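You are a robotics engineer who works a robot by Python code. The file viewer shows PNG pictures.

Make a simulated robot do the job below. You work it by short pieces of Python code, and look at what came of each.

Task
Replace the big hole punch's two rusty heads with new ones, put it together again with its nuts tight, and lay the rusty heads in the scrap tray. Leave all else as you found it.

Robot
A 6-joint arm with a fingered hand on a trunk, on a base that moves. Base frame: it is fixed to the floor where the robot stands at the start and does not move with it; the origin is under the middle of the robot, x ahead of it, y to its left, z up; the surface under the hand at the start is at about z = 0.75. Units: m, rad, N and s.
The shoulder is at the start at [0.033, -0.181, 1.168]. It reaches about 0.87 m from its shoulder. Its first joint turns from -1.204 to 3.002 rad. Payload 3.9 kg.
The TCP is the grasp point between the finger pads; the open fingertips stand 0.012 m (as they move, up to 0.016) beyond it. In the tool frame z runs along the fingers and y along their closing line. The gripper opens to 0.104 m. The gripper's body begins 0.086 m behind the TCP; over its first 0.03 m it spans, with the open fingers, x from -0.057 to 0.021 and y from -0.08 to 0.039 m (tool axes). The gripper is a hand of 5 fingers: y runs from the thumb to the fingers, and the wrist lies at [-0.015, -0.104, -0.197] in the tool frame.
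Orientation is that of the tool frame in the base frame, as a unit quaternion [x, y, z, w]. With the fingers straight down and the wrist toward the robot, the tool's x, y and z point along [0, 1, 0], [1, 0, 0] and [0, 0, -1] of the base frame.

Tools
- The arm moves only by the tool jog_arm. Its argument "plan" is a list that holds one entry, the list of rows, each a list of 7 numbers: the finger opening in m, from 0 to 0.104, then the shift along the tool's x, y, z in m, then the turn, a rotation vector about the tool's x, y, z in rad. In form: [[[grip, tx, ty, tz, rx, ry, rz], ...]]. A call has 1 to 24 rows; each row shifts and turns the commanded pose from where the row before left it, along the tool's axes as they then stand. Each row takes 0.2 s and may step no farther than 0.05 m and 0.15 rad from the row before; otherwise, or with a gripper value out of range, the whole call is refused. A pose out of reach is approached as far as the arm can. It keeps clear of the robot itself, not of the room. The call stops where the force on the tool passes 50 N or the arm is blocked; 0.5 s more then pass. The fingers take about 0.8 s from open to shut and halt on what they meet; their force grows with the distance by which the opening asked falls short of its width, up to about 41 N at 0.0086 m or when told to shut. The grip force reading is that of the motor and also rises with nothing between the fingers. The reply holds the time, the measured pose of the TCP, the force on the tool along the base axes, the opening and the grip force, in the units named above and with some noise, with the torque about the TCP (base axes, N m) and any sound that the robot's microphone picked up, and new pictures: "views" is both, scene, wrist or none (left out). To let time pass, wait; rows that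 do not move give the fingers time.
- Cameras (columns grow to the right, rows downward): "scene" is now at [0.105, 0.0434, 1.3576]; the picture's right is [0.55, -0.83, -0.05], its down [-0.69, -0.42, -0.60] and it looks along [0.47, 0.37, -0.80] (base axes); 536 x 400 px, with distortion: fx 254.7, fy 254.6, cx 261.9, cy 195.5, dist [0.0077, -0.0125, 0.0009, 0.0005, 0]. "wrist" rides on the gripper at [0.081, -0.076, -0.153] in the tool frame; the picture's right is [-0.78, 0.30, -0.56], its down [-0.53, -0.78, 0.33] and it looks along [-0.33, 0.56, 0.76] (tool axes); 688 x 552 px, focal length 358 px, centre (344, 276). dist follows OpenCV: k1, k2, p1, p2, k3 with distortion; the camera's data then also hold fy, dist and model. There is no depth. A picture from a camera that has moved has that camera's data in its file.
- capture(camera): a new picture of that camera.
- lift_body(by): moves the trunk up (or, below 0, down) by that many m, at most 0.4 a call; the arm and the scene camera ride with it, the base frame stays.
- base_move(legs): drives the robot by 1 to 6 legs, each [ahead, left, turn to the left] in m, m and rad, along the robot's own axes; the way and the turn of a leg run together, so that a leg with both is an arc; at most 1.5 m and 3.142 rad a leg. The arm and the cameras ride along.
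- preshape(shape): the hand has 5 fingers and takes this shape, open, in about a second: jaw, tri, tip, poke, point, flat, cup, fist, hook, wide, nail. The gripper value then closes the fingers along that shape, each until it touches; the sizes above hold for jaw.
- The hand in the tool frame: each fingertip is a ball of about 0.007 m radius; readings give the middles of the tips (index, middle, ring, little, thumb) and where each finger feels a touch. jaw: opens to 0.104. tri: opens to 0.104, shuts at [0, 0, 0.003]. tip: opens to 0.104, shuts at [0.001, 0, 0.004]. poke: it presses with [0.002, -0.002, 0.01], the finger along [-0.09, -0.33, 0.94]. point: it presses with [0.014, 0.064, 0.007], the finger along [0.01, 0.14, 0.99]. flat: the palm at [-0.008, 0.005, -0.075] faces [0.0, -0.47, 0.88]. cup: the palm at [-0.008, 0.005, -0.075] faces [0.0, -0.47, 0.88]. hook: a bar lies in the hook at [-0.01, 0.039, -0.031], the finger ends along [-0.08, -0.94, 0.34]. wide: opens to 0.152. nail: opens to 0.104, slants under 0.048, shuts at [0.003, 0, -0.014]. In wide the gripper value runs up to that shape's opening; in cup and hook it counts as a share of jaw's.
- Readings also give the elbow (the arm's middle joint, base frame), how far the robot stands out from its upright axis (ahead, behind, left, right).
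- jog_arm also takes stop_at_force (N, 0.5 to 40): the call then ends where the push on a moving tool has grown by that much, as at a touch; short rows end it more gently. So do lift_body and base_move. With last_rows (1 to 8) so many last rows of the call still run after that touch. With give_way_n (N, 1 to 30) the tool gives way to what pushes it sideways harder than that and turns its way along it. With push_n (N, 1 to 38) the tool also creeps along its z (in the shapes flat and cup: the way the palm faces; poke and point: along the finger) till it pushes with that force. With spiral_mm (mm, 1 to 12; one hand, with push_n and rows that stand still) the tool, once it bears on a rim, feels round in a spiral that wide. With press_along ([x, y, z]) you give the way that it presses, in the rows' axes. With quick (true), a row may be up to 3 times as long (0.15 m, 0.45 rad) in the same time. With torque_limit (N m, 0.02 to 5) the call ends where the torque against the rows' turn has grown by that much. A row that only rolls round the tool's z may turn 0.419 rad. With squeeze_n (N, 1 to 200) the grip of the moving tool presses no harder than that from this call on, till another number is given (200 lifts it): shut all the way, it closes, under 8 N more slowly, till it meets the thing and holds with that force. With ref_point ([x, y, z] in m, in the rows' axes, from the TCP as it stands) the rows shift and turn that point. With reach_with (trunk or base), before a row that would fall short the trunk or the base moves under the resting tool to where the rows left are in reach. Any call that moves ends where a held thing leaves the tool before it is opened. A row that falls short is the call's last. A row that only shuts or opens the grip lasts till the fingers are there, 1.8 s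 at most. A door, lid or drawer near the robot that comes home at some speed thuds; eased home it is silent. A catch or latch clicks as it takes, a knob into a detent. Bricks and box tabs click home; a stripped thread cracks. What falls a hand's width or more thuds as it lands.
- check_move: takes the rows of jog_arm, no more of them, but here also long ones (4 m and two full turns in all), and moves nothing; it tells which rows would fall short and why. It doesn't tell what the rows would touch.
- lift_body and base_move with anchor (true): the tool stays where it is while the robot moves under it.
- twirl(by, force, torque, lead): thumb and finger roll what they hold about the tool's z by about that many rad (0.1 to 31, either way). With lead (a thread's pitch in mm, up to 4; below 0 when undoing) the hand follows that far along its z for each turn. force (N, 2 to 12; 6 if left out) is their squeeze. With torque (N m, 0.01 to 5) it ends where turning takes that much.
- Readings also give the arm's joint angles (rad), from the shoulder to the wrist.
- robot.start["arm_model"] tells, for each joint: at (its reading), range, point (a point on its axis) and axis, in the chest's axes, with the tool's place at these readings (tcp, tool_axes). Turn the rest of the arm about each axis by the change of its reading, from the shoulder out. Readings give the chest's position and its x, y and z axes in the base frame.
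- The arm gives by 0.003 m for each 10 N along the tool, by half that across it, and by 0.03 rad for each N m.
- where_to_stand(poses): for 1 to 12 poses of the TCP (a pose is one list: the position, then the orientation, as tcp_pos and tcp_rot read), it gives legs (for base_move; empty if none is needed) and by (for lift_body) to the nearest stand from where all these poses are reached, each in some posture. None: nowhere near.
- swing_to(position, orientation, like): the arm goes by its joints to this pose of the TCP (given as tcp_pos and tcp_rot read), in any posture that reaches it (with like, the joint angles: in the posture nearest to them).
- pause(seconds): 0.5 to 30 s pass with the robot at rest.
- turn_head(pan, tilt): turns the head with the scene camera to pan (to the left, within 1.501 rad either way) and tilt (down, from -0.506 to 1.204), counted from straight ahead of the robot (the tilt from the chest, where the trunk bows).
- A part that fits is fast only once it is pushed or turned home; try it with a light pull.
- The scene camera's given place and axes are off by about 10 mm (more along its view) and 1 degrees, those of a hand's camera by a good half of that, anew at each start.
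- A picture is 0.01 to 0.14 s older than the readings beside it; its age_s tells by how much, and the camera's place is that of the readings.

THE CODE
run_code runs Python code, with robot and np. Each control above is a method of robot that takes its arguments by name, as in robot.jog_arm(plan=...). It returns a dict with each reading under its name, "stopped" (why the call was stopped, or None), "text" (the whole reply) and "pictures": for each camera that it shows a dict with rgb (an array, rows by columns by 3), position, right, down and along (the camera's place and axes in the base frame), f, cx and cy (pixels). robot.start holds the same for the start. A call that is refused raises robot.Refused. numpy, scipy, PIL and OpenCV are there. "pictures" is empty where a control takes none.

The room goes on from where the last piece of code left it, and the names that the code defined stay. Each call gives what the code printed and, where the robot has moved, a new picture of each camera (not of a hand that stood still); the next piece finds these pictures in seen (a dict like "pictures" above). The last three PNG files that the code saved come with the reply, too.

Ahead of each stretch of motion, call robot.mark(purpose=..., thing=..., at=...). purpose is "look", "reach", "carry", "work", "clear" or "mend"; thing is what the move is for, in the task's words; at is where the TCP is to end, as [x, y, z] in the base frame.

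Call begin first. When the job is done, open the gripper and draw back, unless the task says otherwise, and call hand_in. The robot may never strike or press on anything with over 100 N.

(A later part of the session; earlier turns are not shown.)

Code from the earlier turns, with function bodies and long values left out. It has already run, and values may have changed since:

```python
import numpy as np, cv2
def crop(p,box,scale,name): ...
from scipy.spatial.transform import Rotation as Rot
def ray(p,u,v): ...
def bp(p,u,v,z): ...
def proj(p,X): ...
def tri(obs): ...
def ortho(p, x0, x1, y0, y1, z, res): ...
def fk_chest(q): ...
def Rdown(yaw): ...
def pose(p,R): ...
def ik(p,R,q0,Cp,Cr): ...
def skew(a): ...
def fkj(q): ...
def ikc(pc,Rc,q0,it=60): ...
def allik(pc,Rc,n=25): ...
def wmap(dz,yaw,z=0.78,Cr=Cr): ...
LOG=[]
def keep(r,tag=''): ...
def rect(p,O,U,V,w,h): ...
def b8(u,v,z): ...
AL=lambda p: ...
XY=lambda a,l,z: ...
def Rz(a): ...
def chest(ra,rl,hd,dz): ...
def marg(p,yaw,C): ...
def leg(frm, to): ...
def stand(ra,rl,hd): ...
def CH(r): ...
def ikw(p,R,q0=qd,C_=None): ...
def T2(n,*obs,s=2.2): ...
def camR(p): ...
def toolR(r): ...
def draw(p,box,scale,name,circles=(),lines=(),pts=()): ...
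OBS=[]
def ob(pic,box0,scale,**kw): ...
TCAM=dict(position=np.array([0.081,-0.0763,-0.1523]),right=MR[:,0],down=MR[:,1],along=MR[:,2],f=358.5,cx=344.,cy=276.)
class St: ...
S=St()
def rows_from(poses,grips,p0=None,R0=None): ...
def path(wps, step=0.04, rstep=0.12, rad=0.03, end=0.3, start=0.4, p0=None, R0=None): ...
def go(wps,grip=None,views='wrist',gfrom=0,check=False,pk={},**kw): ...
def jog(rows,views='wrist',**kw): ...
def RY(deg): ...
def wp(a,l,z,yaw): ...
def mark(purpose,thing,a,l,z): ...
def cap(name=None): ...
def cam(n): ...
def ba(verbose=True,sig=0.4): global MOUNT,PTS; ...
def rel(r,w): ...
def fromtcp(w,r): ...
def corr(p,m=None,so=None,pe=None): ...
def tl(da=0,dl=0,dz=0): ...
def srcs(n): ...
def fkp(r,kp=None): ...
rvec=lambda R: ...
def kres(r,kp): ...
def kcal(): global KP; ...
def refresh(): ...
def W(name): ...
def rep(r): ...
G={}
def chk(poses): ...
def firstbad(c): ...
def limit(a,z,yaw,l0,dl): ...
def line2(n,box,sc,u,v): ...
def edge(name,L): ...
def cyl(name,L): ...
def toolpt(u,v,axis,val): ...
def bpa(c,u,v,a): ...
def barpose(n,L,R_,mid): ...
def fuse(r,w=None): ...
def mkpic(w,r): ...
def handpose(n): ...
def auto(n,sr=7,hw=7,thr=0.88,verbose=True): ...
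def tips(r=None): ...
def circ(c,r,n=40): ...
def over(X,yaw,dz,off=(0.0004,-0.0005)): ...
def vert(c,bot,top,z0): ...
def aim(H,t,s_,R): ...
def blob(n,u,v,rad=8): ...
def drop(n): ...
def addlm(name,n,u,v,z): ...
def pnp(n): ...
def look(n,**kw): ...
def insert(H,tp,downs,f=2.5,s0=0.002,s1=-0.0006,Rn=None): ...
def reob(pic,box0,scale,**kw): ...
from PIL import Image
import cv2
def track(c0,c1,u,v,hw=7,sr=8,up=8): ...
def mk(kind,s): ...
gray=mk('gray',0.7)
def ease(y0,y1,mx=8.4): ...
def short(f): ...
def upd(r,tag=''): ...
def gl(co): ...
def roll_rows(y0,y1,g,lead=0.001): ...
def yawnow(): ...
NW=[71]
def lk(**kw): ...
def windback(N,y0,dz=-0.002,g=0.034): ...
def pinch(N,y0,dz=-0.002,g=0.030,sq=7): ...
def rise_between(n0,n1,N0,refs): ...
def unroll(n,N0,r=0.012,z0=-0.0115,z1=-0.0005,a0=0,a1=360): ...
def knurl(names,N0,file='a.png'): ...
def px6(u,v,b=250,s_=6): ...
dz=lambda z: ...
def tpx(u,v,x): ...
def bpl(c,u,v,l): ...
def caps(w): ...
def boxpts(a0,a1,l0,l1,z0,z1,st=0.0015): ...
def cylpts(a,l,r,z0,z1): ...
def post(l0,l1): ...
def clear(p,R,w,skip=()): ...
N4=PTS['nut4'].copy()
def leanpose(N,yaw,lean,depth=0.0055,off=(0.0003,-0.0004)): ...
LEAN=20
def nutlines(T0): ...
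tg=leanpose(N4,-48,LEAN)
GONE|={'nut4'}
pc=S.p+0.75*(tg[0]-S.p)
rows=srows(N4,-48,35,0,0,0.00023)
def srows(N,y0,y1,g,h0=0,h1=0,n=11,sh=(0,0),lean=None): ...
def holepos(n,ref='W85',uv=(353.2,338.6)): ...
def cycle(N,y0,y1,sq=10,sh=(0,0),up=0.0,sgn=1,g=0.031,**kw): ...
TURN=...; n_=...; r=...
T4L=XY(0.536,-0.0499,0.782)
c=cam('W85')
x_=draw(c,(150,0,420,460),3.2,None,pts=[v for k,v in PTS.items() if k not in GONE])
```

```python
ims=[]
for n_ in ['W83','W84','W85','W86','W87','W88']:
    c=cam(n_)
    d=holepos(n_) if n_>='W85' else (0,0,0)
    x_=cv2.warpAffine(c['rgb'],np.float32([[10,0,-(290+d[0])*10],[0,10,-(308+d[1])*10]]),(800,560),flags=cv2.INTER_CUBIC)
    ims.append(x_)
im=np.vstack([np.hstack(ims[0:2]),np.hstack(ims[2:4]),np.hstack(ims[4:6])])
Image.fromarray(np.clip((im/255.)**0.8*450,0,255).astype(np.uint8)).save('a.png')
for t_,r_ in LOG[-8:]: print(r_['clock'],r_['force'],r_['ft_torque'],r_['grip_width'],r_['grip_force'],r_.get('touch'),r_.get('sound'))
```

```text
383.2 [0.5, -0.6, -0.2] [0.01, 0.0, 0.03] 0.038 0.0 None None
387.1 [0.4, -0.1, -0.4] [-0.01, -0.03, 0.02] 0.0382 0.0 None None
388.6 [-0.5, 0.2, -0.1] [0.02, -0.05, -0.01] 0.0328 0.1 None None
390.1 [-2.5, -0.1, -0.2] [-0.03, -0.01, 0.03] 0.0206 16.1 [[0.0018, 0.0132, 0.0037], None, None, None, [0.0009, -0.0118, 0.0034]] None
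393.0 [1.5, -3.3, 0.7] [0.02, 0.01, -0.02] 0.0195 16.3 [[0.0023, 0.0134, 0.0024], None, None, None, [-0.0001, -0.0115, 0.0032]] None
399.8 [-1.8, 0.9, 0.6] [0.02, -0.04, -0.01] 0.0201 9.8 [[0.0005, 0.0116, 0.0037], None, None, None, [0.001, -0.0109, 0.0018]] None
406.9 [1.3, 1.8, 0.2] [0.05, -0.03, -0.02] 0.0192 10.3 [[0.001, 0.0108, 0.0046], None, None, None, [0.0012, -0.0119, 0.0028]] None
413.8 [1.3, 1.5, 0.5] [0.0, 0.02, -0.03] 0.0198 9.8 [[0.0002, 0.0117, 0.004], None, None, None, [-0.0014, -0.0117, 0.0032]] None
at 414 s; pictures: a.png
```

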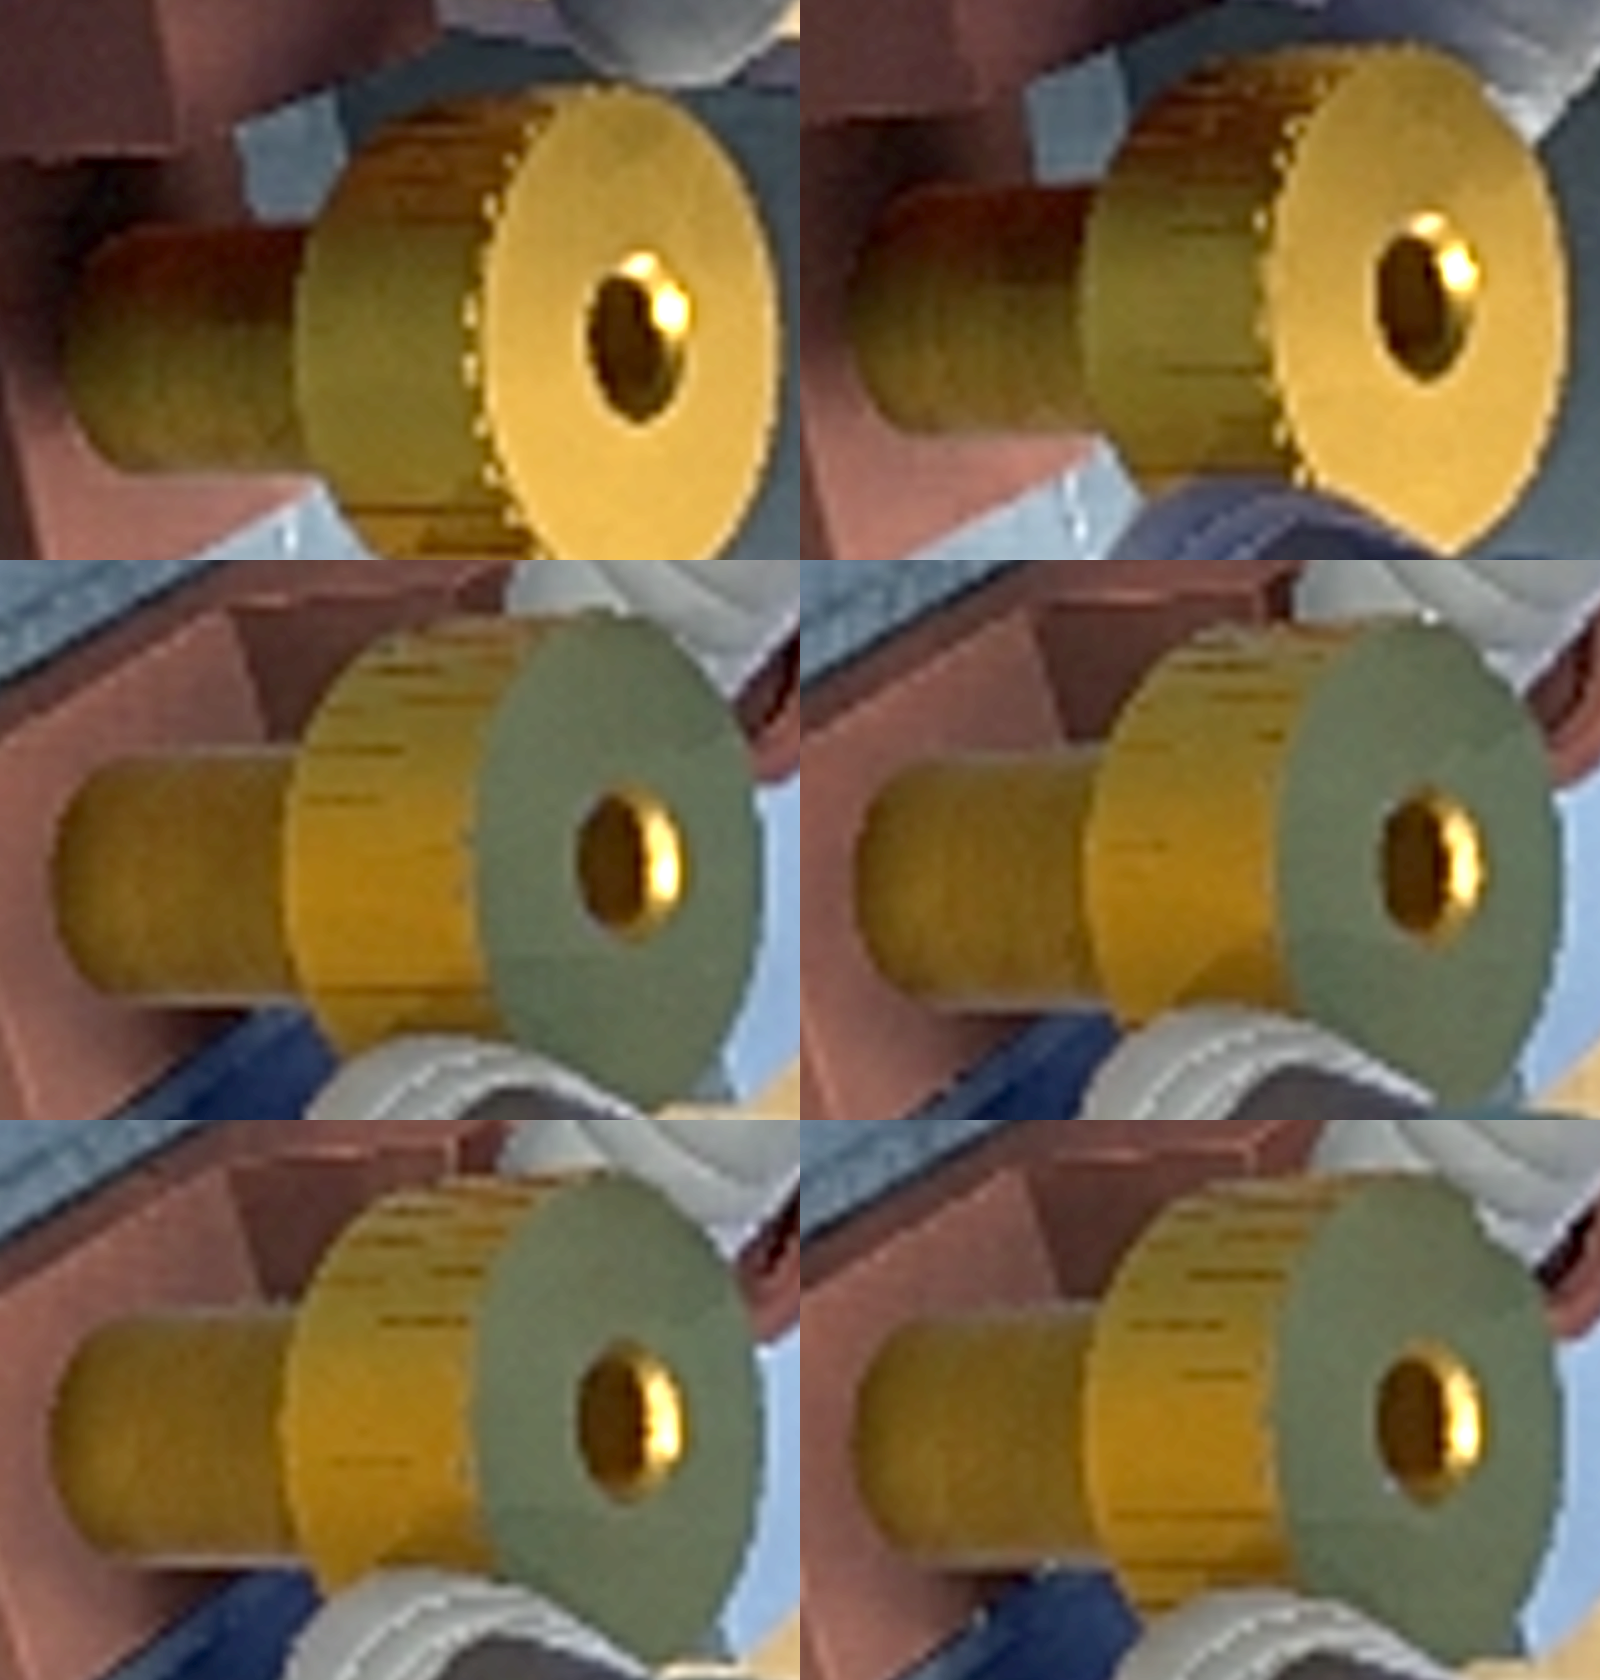

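```python
gray0=gray
def trk(n0,n1,u,v,hw=6,sr=6,hh=None):
    hh=hh or hw;up=10
    g0=cv2.resize(mk('rgb',0.6)(n0),None,fx=up,fy=up,interpolation=cv2.INTER_CUBIC);g1=cv2.resize(mk('rgb',0.6)(n1),None,fx=up,fy=up,interpolation=cv2.INTER_CUBIC)
    U,V=int(round(u*up)),int(round(v*up))
    m=cv2.matchTemplate(g1[V-(hh+sr)*up:V+(hh+sr)*up,U-(hw+sr)*up:U+(hw+sr)*up],g0[V-hh*up:V+hh*up,U-hw*up:U+hw*up],cv2.TM_CCOEFF_NORMED)
    _,mx,_,l=cv2.minMaxLoc(m);return np.array([l[0]/up-sr,l[1]/up-sr,mx])
FE=dict(hole=(353.2,338.6,9,9),foot=(299,340,5,14),tabL=(280,332,7,7),tabR=(292,366,7,7),rail=(277,324,5,5),seam=(262,395,7,7),post=(272,417,7,7),tab3=(233,184,8,8),nut3=(306,181,9,9))
def feats(n,ref='W85'):
    return {k:trk(ref,n,u,v,hw,7,hh) for k,(u,v,hw,hh) in FE.items()}
for n_ in ['W86','W87','W88']:
    f_=feats(n_);print(n_,{k:np.round(v,2).tolist() for k,v in f_.items()})
c=cam('W85');print(proj(c,N4-dz(0.033))-proj(c,N4-dz(0.034)),proj(c,N4+dz(0.001))-proj(c,N4))
```

```text
W86 {'hole': [1.2, 0.5, 0.98], 'foot': [1.2, 0.4, 0.98], 'tabL': [1.0, 0.7, 0.98], 'tabR': [1.1, 0.3, 0.96], 'rail': [0.9, 0.9, 0.97], 'seam': [1.2, 0.1, 0.97], 'post': [1.2, 0.1, 0.99], 'tab3': [1.5, 1.1, 0.99], 'nut3': [1.6, 1.7, 0.99]}
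W87 {'hole': [-0.1, 0.8, 0.99], 'foot': [-0.3, 0.8, 0.98], 'tabL': [-0.7, 1.0, 0.98], 'tabR': [-0.7, 0.9, 0.97], 'rail': [-0.7, 1.1, 0.97], 'seam': [-0.8, 1.0, 0.97], 'post': [-0.6, 0.9, 0.98], 'tab3': [-1.2, 1.0, 0.99], 'nut3': [-1.2, 0.9, 1.0]}
W88 {'hole': [-1.0, 0.5, 1.0], 'foot': [-1.1, 0.5, 0.98], 'tabL': [-1.7, 0.7, 0.99], 'tabR': [-1.5, 0.4, 0.94], 'rail': [-1.7, 0.7, 0.98], 'seam': [-1.6, 0.3, 0.95], 'post': [-1.4, 0.3, 0.98], 'tab3': [-2.3, 1.1, 0.99], 'nut3': [-2.5, 0.9, 0.99]}
[[ 1.2732 -0.0387]] [[ 1.5779 -0.048 ]]
at 414 s; pictures: none, as the robot has not moved
```

```python
for nm,(u,v,z) in dict(k_tab3=(233,184,0.781),k_nut3=(306,181,0.816),k_rail4=(277,324,0.777),k_seam=(262,395,0.7745),k_post=(272,417,0.7745),k_rail3=(246,231,0.777),k_rail2=(194,73,0.777),k_stud2=(224,25,0.798),k_pin3=(366,169,0.829),k_base=(251,430,0.755),k_ptop=(396,444,0.844)).items():
    addlm(nm,'W85',u,v,z)
for n_ in ['W86','W87','W88']:
    drop(n_);auto(n_);pnp(n_);p_,R_=handpose(n_)
    print('   ',np.round(RY(35).T@(p_-leanpose(N4,35,LEAN)[0])*1000,1))
p_,R_=handpose('W85');print('   ',np.round(RY(35).T@(p_-leanpose(N4,35,LEAN)[0])*1000,1))
```

```text
auto W86 14 of 14 rms 0.26 perr [-0.2  0.1  1. ] [-1.6  1.6  0. ] hand [ 0.5462 -0.0599  0.8149] tilt [ 0.1938 -0.2894] yaw 34.79
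    [ 1.  -1.3 -1.5]
auto W87 14 of 15 rms 0.16 perr [-0.1  0.2  0.4] [-0.4  2.6 -0.9] hand [ 0.5475 -0.0605  0.815 ] tilt [ 0.1934 -0.2823] yaw 34.89
    [-0.3 -0.7 -1.6]
auto W88 15 of 15 rms 0.28 perr [-0.9 -0.   0.8] [-0.6  2.4 -0.4] hand [ 0.5472 -0.0606  0.8159] tilt [ 0.1946 -0.2831] yaw 34.80
    [-0.2 -1.  -2.4]
    [-0.2 -1.2 -1.3]
at 414 s; pictures: none, as the robot has not moved
```

```python
def rise4(n):
    f_=feats(n);t=f_['tabL'][0]*0.5+f_['rail'][0]*0.5
    return round((f_['foot'][0]-t)/1.27+0.2,2),round((f_['hole'][0]-1.24*t)/1.58+0.2,2)
def offs(n,N,y):
    drop(n);auto(n,verbose=False);k=pnp(n);p_,R_=handpose(n);S.p,S.R=p_,R_
    return RY(y).T@(p_-leanpose(N,y,LEAN)[0]),k
def cyc2(N,y0,y1,e,sq=10,up=0.0,g=0.031,sgn=1,**kw):
    # e: wanted shift (x,y,down) in the level frame at y1
    h=0.001*(y1-y0)/360
    back=srows(N,y1,y0,g)
    w=RY(y1)@e;Rk=leanpose(N,y1,LEAN)[1]
    for k,row in enumerate(back):
        if k<4: row[1:4]=list(np.array(row[1:4])+Rk.T@w/4)
        Rk=Rk@Rot.from_rotvec(row[4:7]).as_matrix()
    rows=[[g,0,0,0,0,0,0]]+back+[[0,0,0,0,0,0,0]]+srows(N,y0,y1,0,0,h+up)
    rows=[[float(x) for x in row] for row in rows]
    kw.setdefault('stop_at_force',14)
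    r=upd(robot.jog_arm(plan=[rows],views='wrist',squeeze_n=sq,**kw));S.grip=0
    n='W%d'%NW[0];NW[0]+=1;W(n)
    F=RY(y1).T@np.array(r['force'])
    print(n,r['clock'],r['stopped'],'F',np.round(F,1),'Tz',r['ft_torque'][2],'thx',r['fingertips'][4][0],[l for l in r['text'].split('\n') if 'ound' in l or 'heard' in l],end=' ')
    return r,n
o_,_=offs('W88',N4,35)
for k_ in range(7):
    tgt=np.array([0.0001,-0.001,-0.0008-TURN/360e3])
    r,n_=cyc2(N4,-48,35,0.55*(tgt-o_));TURN+=83
    o_,kk=offs(n_,N4,35)
    print(TURN,'%.2f'%(TURN/360),rise4(n_),np.round(o_*1000,1),kk)
    if r['stopped'] or np.linalg.norm(r['force'])>7 or kk<6: break
c=cam(n_);draw(c,(230,250,430,430),5,'b.png',lines=nutlines(N4+dz(TURN/360e3)))
```

```text
W89 420.7 None F [-3.9  2.2  0. ] Tz -0.02 thx -0.0002 [] 415 1.15 (np.float64(1.07), np.float64(1.99)) [-2.2 -1.  -2. ] 15
W90 427.5 None F [-0.9  3.3 -1.4] Tz -0.02 thx 0.0003 [] 498 1.38 (np.float64(1.03), np.float64(1.06)) [-0.1 -2.  -2.4] 14
W91 434.3 None F [-1.4  1.9  0.4] Tz -0.04 thx 0.0012 [] 581 1.61 (np.float64(1.26), np.float64(1.64)) [-0.5 -2.1 -2.2] 14
W92 441.1 None F [-0.8  2.6 -0.7] Tz -0.02 thx -0.0006 [] 664 1.84 (np.float64(1.22), np.float64(1.97)) [-0.5 -1.1 -2.4] 15
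W93 448.2 None F [-3.2  1.8 -0.4] Tz -0.02 thx -0.0006 [] 747 2.08 (np.float64(1.42), np.float64(2.23)) [-1.3 -1.6 -3.3] 15
W94 454.7 None F [-1.5  0.7  0. ] Tz -0.02 thx -0.0001 [] 830 2.31 (np.float64(1.34), np.float64(2.11)) [-0.4 -1.6 -2.8] 14
W95 461.6 None F [-0.1  3.3 -0.1] Tz -0.02 thx 0.001 [] 913 2.54 (np.float64(1.38), np.float64(2.4)) [-0.2 -1.3 -3.5] 14
at 462 s; pictures: scene, wrist, b.png
```

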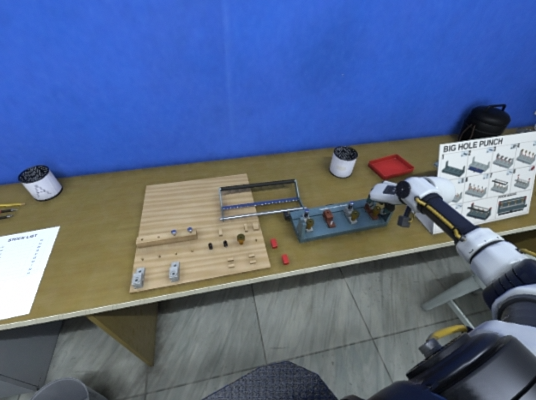

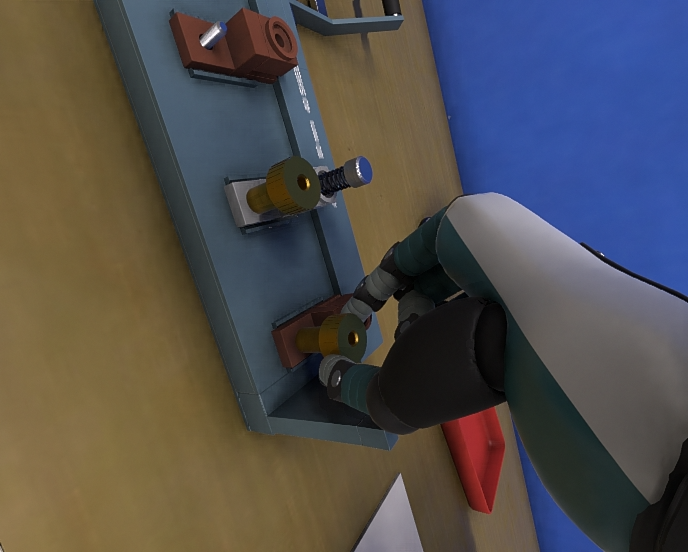

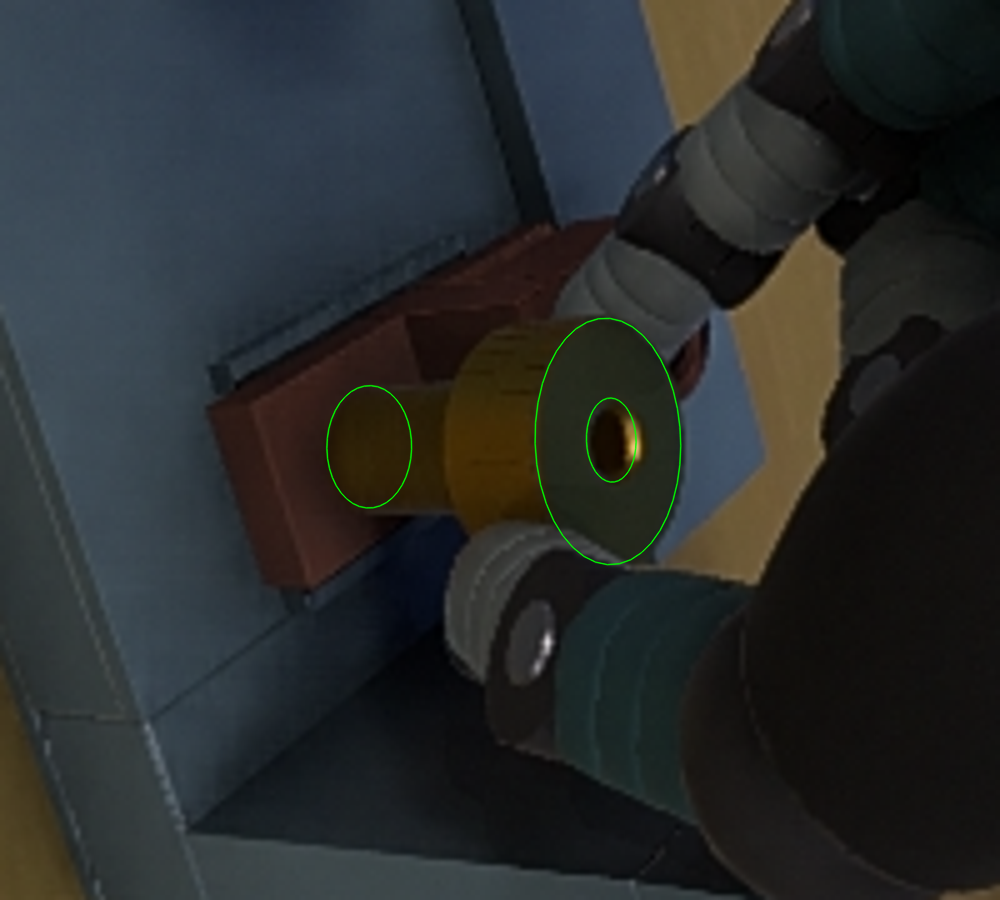

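```python
for k_ in range(6):
    tgt=np.array([0.0003,-0.0006,-0.0003-TURN/360e3])
    r,n_=cyc2(N4,-48,35,0.55*(tgt-o_));TURN+=83
    o_,kk=offs(n_,N4,35)
    print(TURN,'%.2f'%(TURN/360),rise4(n_)[1],np.round(o_*1000,1),kk)
    if r['stopped'] or np.linalg.norm(r['force'])>7 or kk<6 or r['ft_torque'][2]<-0.07: break
c=cam(n_);draw(c,(230,250,430,430),5,'b.png',lines=nutlines(N4+dz(TURN/360e3)))
```

```text
W96 468.7 None F [-1.8  3.1  0. ] Tz -0.01 thx 0.0005 [] 996 2.77 2.79 [-0.6 -1.3 -2.9] 15
W97 475.6 None F [-2.2  2.5  0.2] Tz 0.01 thx -0.0004 [] 1079 3.00 2.91 [-0.1 -1.3 -3.4] 15
W98 482.4 None F [-3.1  2.4 -0.8] Tz -0.02 thx -0.0008 [] 1162 3.23 3.32 [-0.8 -0.8 -4.2] 14
W99 489.9 None F [-1.4  1.  -1.4] Tz -0.04 thx 0.0002 [] 1245 3.46 3.19 [-0.3 -1.5 -3.2] 14
W100 496.7 None F [-2.1  1.4 -0.3] Tz -0.02 thx 0.0002 [] 1328 3.69 3.85 [-0.4 -1.  -3.9] 15
W101 503.4 None F [-2.   1.8  0. ] Tz -0.06 thx -0.0001 [] 1411 3.92 3.65 [-0.5 -1.8 -4. ] 14
at 503 s; pictures: scene, wrist, b.png
```

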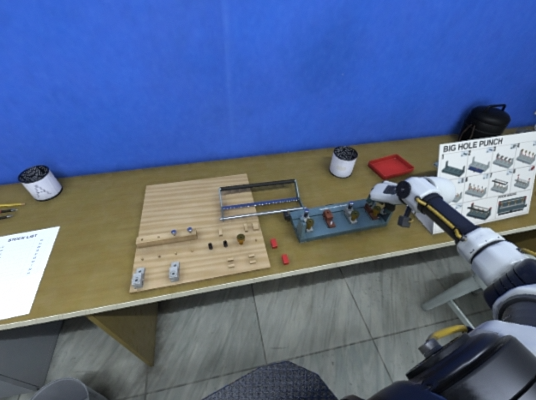

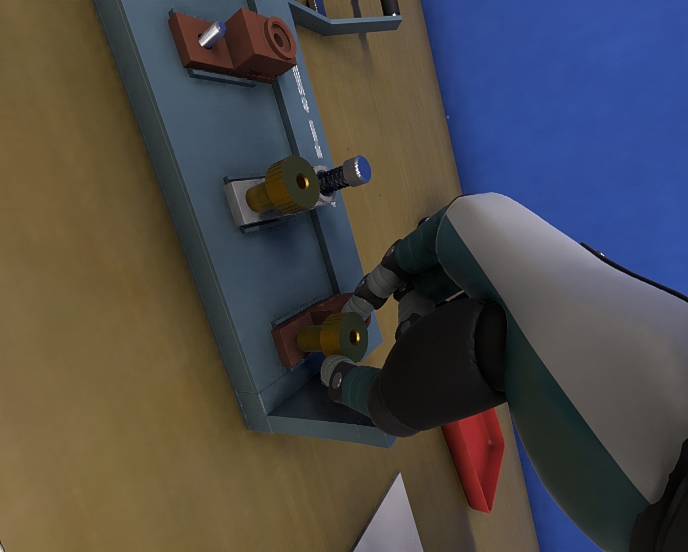

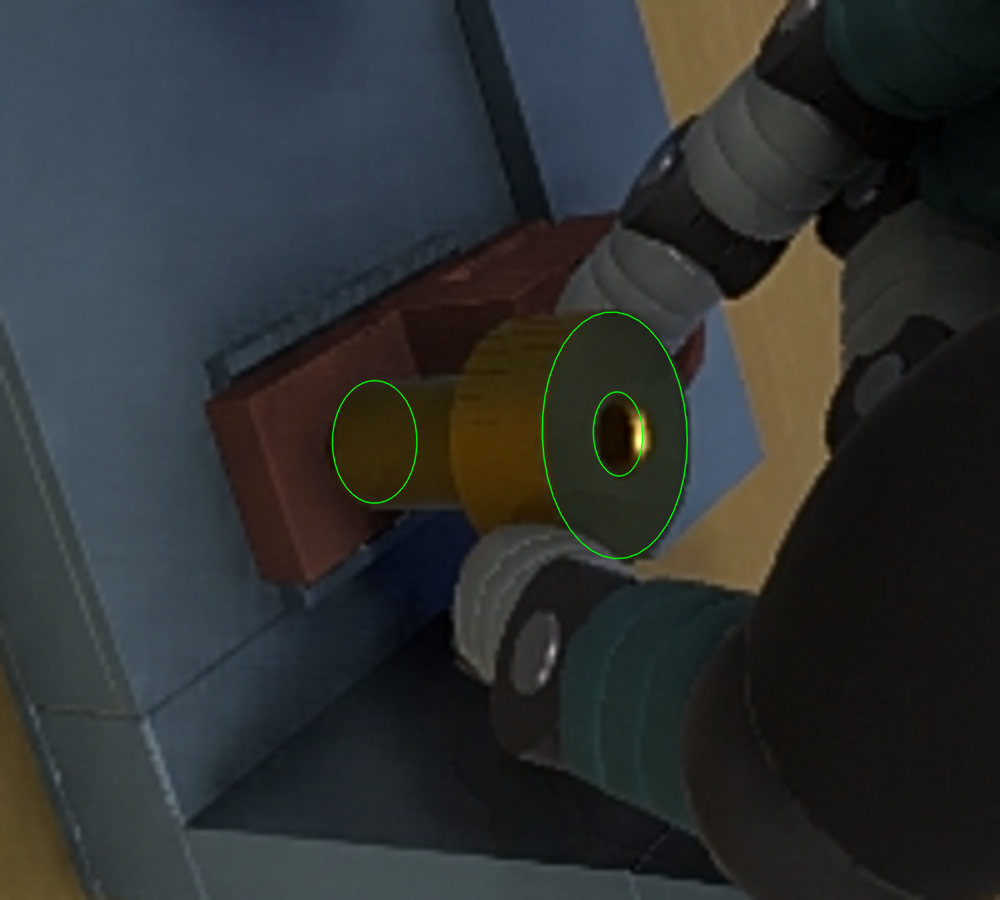

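```python
def vrows(ds,g=0):
    return [[g]+list(S.R.T@dz(d))+[0,0,0] for d in ds]
tgt=np.array([0.0006,-0.0005,-0.0002-TURN/360e3])
r,n_=cyc2(N4,-48,35,0.6*(tgt-o_),up=0.001,sq=12);TURN+=83
o_,kk=offs(n_,N4,35)
print(TURN,'%.2f'%(TURN/360),rise4(n_)[1],np.round(o_*1000,1),kk)
c=cam(n_);draw(c,(230,250,430,430),5,'a.png',lines=nutlines(N4+dz(0.0041)))
```

```text
W102 510.4 None F [-4.5  1.9  0.5] Tz -0.02 thx 0.0016 [] 1494 4.15 4.01 [-0.7 -1.4 -4.7] 14
at 510 s; pictures: scene, wrist, a.png
```

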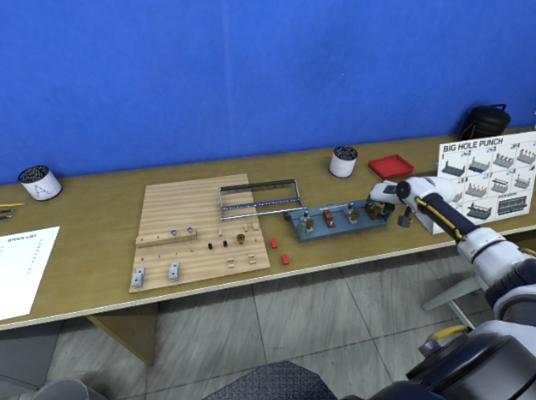

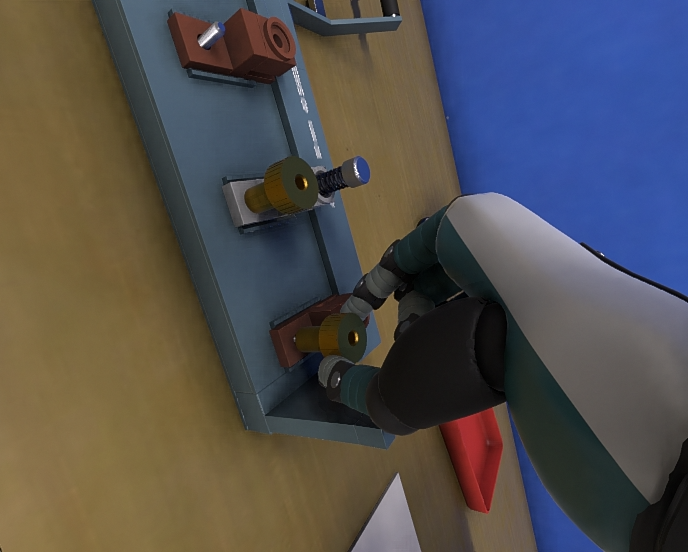

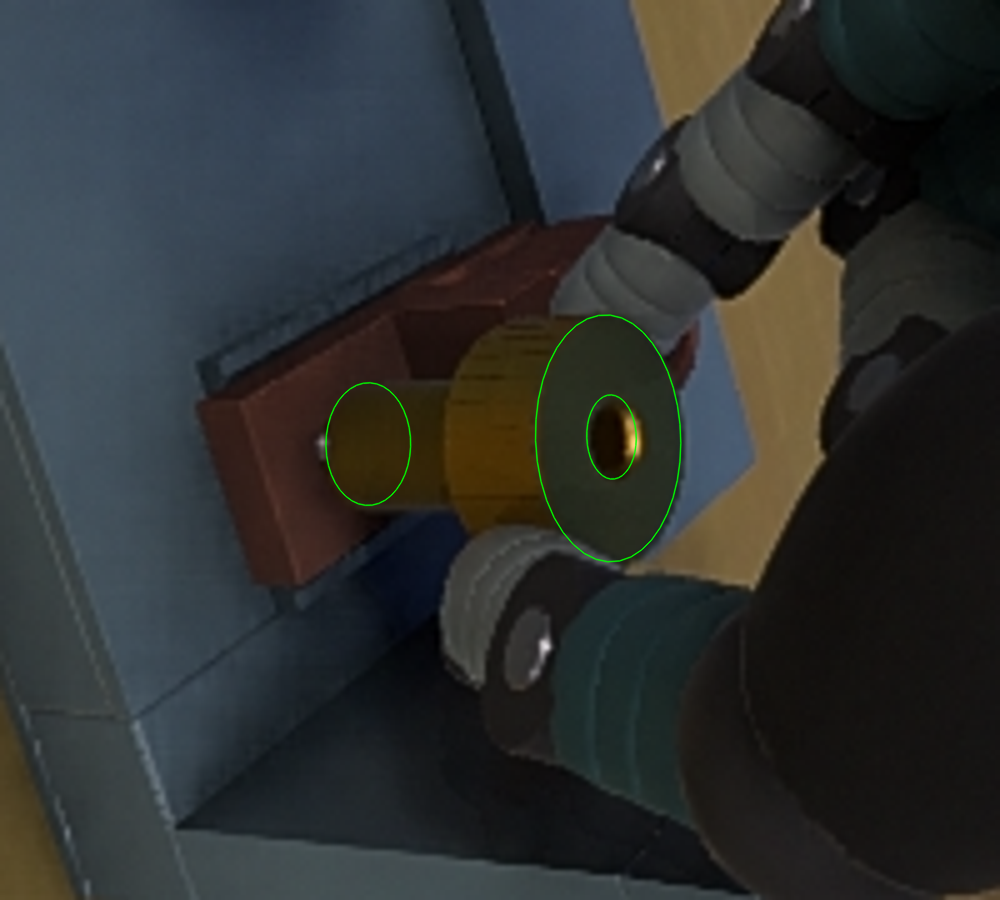

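```python
def cyc2(N,y0,y1,e,sq=10,up=0.0,g=0.031,sh=(0,0),**kw):
    h=0.001*(y1-y0)/360
    back=srows(N,y1,y0,g,sh=tuple(-(RY(y0).T@RY(y1)@np.array([sh[0],sh[1],0]))[:2]) if kw.pop('undo',True) else (0,0))
    w=RY(y1)@e;Rk=leanpose(N,y1,LEAN)[1]
    for k,row in enumerate(back):
        if k<4: row[1:4]=list(np.array(row[1:4])+Rk.T@w/4)
        Rk=Rk@Rot.from_rotvec(row[4:7]).as_matrix()
    rows=[[g,0,0,0,0,0,0]]+back+[[0,0,0,0,0,0,0]]+srows(N,y0,y1,0,0,h+up,sh=sh)
    rows=[[float(x) for x in row] for row in rows]
    kw.setdefault('stop_at_force',14)
    r=upd(robot.jog_arm(plan=[rows],views='wrist',squeeze_n=sq,**kw));S.grip=0
    n='W%d'%NW[0];NW[0]+=1;W(n)
    F=RY(y1).T@np.array(r['force'])
    print(n,r['clock'],r['stopped'],'F',np.round(F,1),'Tz',r['ft_torque'][2],'thx',r['fingertips'][4][0],[l for l in r['text'].split('\n') if 'ound' in l or 'heard' in l],end=' ')
    return r,n
r,n_=cyc2(N4,-48,35,np.array([0,0,0.0012]),up=0.0025,sq=14,sh=(-0.0015,0.0008),undo=False);TURN+=83
o_,kk=offs(n_,N4,35)
print(TURN,'%.2f'%(TURN/360),rise4(n_)[1],np.round(o_*1000,1),kk)
c=cam(n_);draw(c,(230,250,430,430),5,'a.png',lines=nutlines(N4+dz(0.0041)))
```

```text
W103 517.6 None F [0.3 0.2 0.2] Tz -0.02 thx -0.0007 [] 1577 4.38 4.49 [-1.6 -1.2 -7.1] 15
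at 518 s; pictures: scene, wrist, a.png
```

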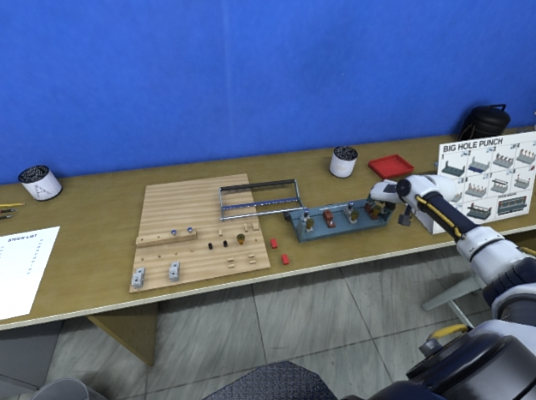

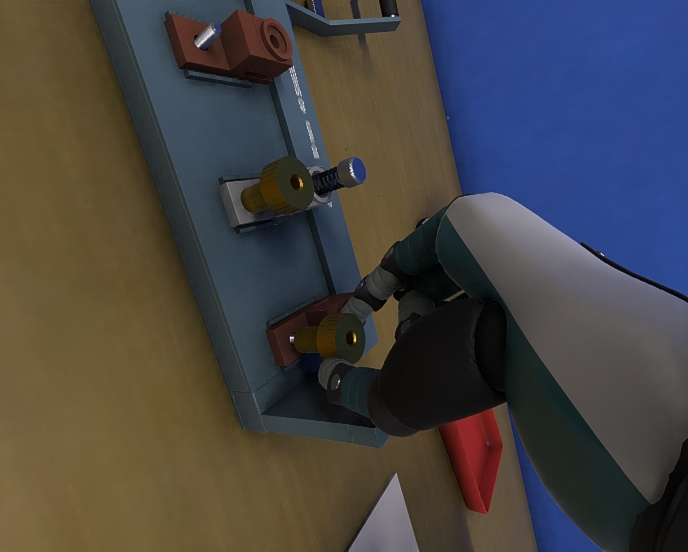

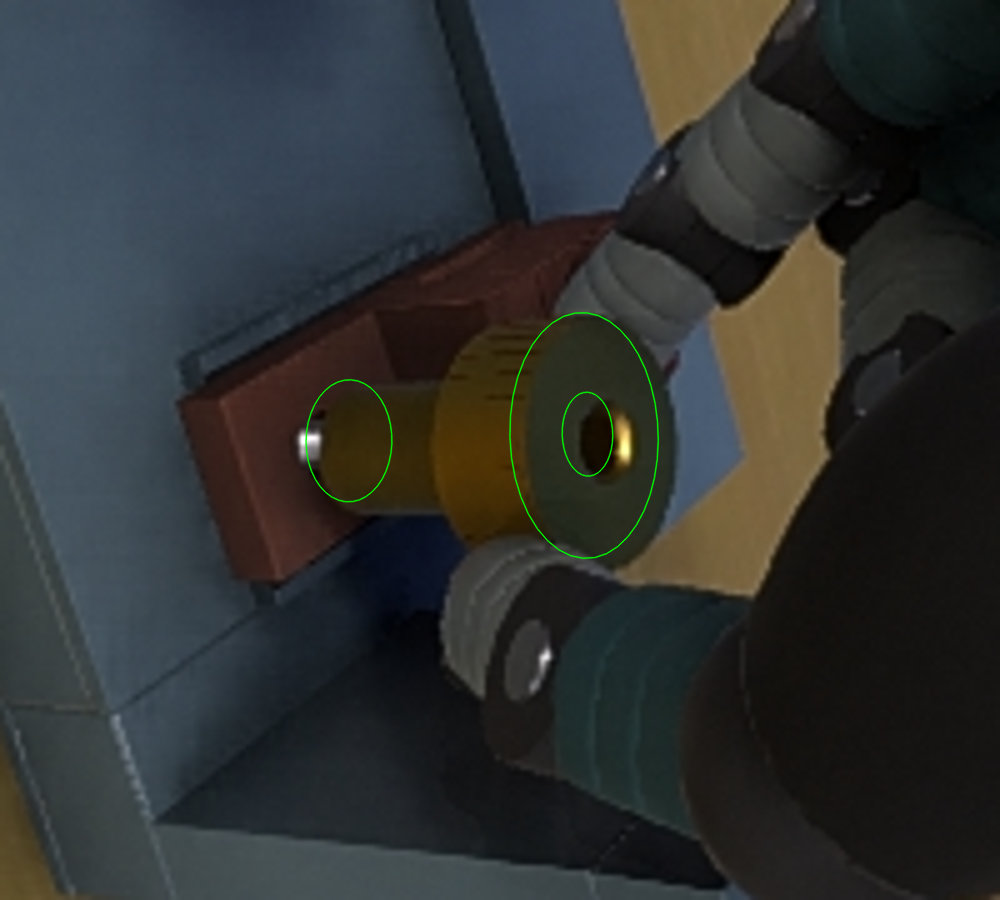

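```python
p_,R_=handpose('W103');G['nut4']=(p_,R_)
Xb=N4+dz(0.0063-0.034)+RY(35)@np.array([0,-0.0004,0])
tpN=R_.T@(Xb-p_);print(tpN)
P8=PTS['peg8'].copy();print(AL(P8))
R8=leanpose(N4,48,LEAN)[1]
hv=aim(P8,tpN,0.016,R8)
print(AL(hv[0]))
ws=[(S.p+dz(0.035),S.R),(XY(0.556,-0.035,0.893),leanpose(N4,36,LEAN)[1]),(XY(0.556,0.28,0.893),leanpose(N4,45,LEAN)[1]),(hv[0]+dz(0.03),R8),hv]
ps=path(ws,step=0.038,rad=0.03,start=0.25)
print(len(ps),[np.round(AL(q[0]),3).tolist() for q in ps[:4]])
print(chk(ps+[aim(P8-dz(0.0105),tpN,0,R8)])['text'][:300])
```

```text
[0.0119 0.0007 0.03  ]
[0.5518 0.3553 0.7689]
[0.5409 0.3561 0.8124]
17 [[0.548, -0.062, 0.829], [0.548, -0.061, 0.847], [0.551, -0.051, 0.871], [0.556, -0.023, 0.891]]
every row is in reach
fingertips at the last pose, as now bent (base frame): [[0.461, 0.492, 0.788], [0.44, 0.482, 0.85], [0.45, 0.474, 0.862], [0.458, 0.468, 0.871], [0.444, 0.462, 0.788]]
at 518 s; pictures: scene, wrist
```

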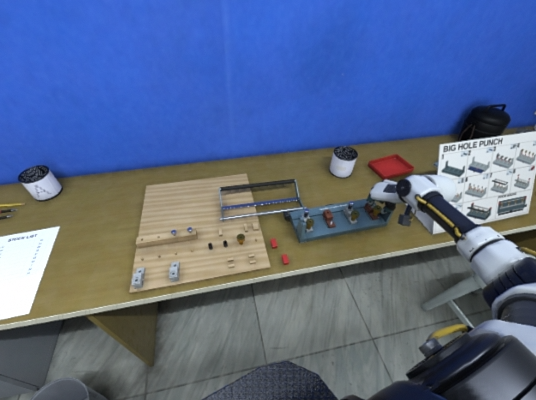

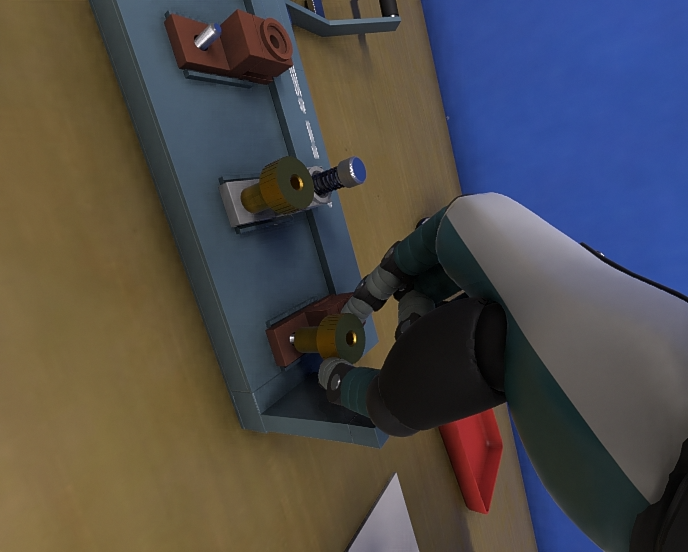

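```python
mark('carry','brass thumb nut of rusty head 4',0.5518,0.3553,0.79)
S.p,S.R=p_,R_
r=jog(vrows([0.002,0.003,0.004,0.005,0.005]),views='wrist',stop_at_force=4)
c=lk();draw(c,(230,250,430,430),5,'a.png',lines=nutlines(S.p+S.R@tpN+dz(0.034)))
if not r['stopped']:
    ws=[(S.p+dz(0.02),S.R)]+ws[1:]
    r=go(ws,pk=dict(step=0.038,rad=0.03))
    c=lk();draw(c,(230,250,430,430),5,'b.png',lines=nutlines(S.p+S.R@tpN+dz(0.034))+[circ(P8,0.003)])
```

```text
t 519.1 stop None | al [ 0.5494 -0.062   0.8383] d [-0.6 -0.2  0.7] yaw 35.1 tilt [ 0.194 -0.286] F [ 0.4 -0.4 -0.2] T [ 0.03 -0.01  0.02] w 0.0185 gf 14.1 q [-0.012, 1.169, 0.0, 1.342, 1.361, -0.726, -0.819]
   > touch: [[0.0014, 0.0117, 0.0025], -, -, -, [0.0025, -0.0124, 0.0022]]
  look W104 14 pts; perr [-0.7  0.5  1.2] [-1.6  2.4  0.1] hand [ 0.548  -0.0614  0.8398] tilt [ 0.1902 -0.2877] yaw 35.06
t 522.5 stop None | al [0.5425 0.3561 0.8127] d [ 0.1 -0.   1.6] yaw 47.8 tilt [ 0.255 -0.23 ] F [-0.4  0.3 -1.2] T [-0.   -0.02 -0.01] w 0.0183 gf 13.7 q [0.211, 0.044, 0.0, 1.848, 0.169, -1.302, -0.714]
   > touch: [[0.0024, 0.0108, 0.0032], -, -, -, [0.0021, -0.0133, 0.0014]]
  look W105 7 pts; perr [-0.9 -0.4 -0.4] [ 0.3  0.5 -0.3] hand [0.5416 0.3563 0.8128] tilt [ 0.2538 -0.229 ] yaw 47.74
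at 522 s; pictures: scene, wrist, a.png, b.png
```

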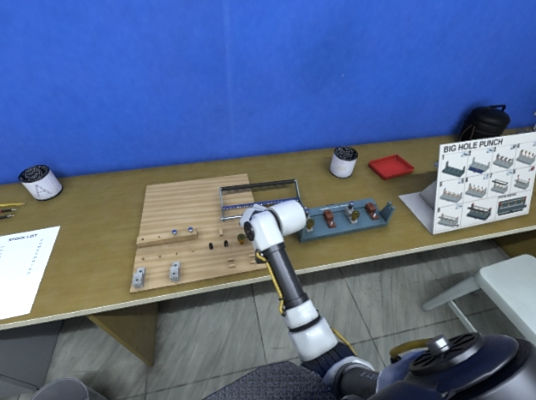

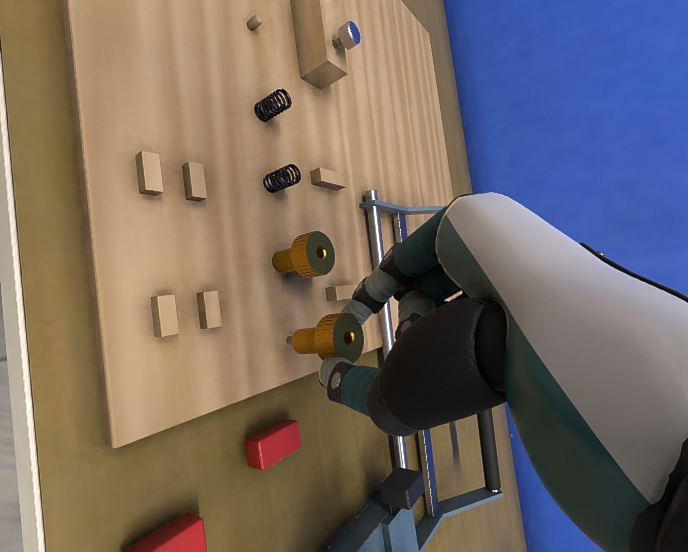

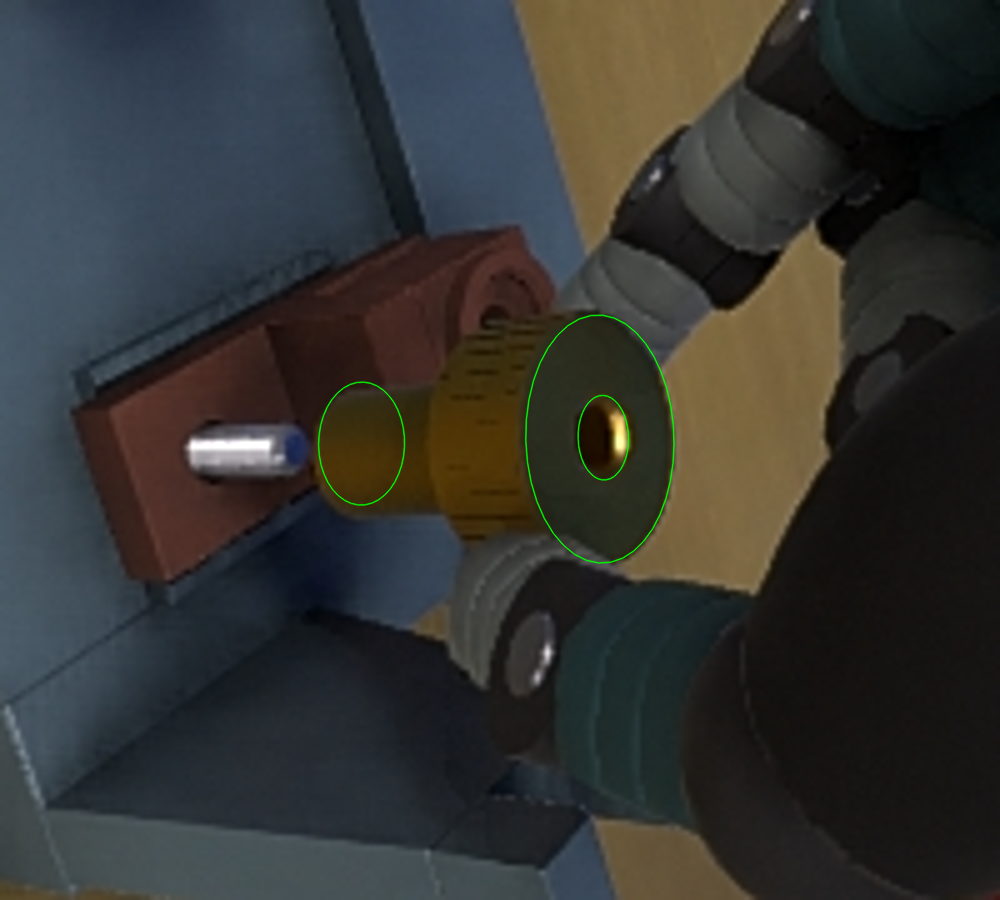

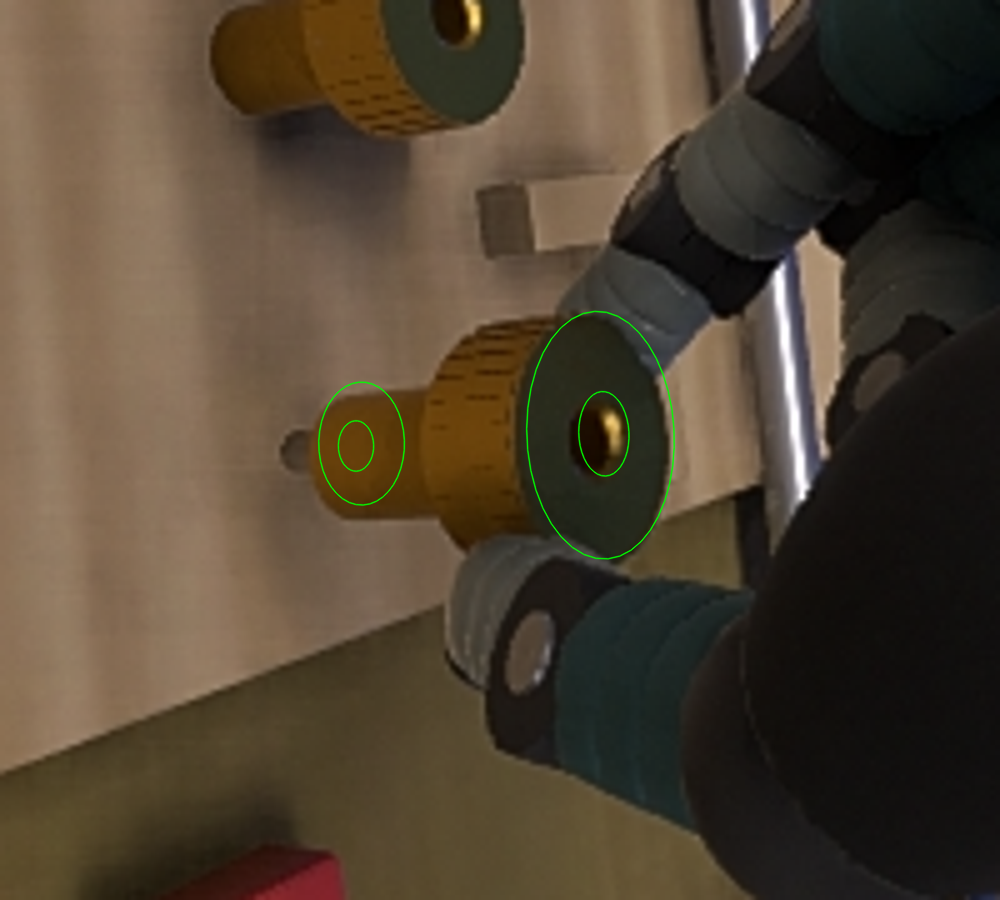

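```python
def on_ray(u,v,t_old):
    o=corr(TCAM)['position'];q=toolpt(u,v,2,t_old[2]);d=(q-o)/np.linalg.norm(q-o)
    return o+d*np.linalg.norm(t_old-o)
tpN=on_ray(352/5+230,456/5+250,tpN);print(tpN)
r=insert(P8,tpN,[0.002,0.004,0.0065,0.009,0.011,0.0125],f=2.5,Rn=R8)
c=lk()
print('bottom',AL(S.p+S.R@tpN))
draw(c,(230,250,430,430),5,'b.png',lines=nutlines(P8+dz(0.0236)))
c=cam('W104')
for z_ in [0.796,0.798,0.80]: print(z_,(proj(c,XY(0.548,-0.0607,z_))[0]-[230,250])*5)
```

```text
[ 0.0122 -0.001   0.0307]
moves [ 0.0102 -0.0007 -0.0094] [ 0.012  -0.001  -0.0113]
t 525.0 stop None | al [0.5551 0.355  0.7898] d [-0.4  0.4  0.6] yaw 48.3 tilt [ 0.264 -0.229] F [-1.  -0.5  2.4] T [-0.01  0.03  0.01] w 0.0182 gf 13.9 q [0.223, 0.054, 0.0, 1.752, 0.187, -1.213, -0.738]
   > touch: [[0.0018, 0.0106, 0.0028], -, -, -, [0.0008, -0.0122, 0.0029]]
  look W106 4 pts; perr [-0.1  0.4  0.2] [ 0.2 -0.1 -0. ] hand [0.5544 0.3553 0.7906] tilt [ 0.2651 -0.229 ] yaw 48.23
bottom [0.5534 0.3552 0.7575]
0.796 [293.1223 445.6548]
0.798 [305.071  445.3814]
0.8 [317.1607 445.1048]
at 525 s; pictures: scene, wrist, b.png
```

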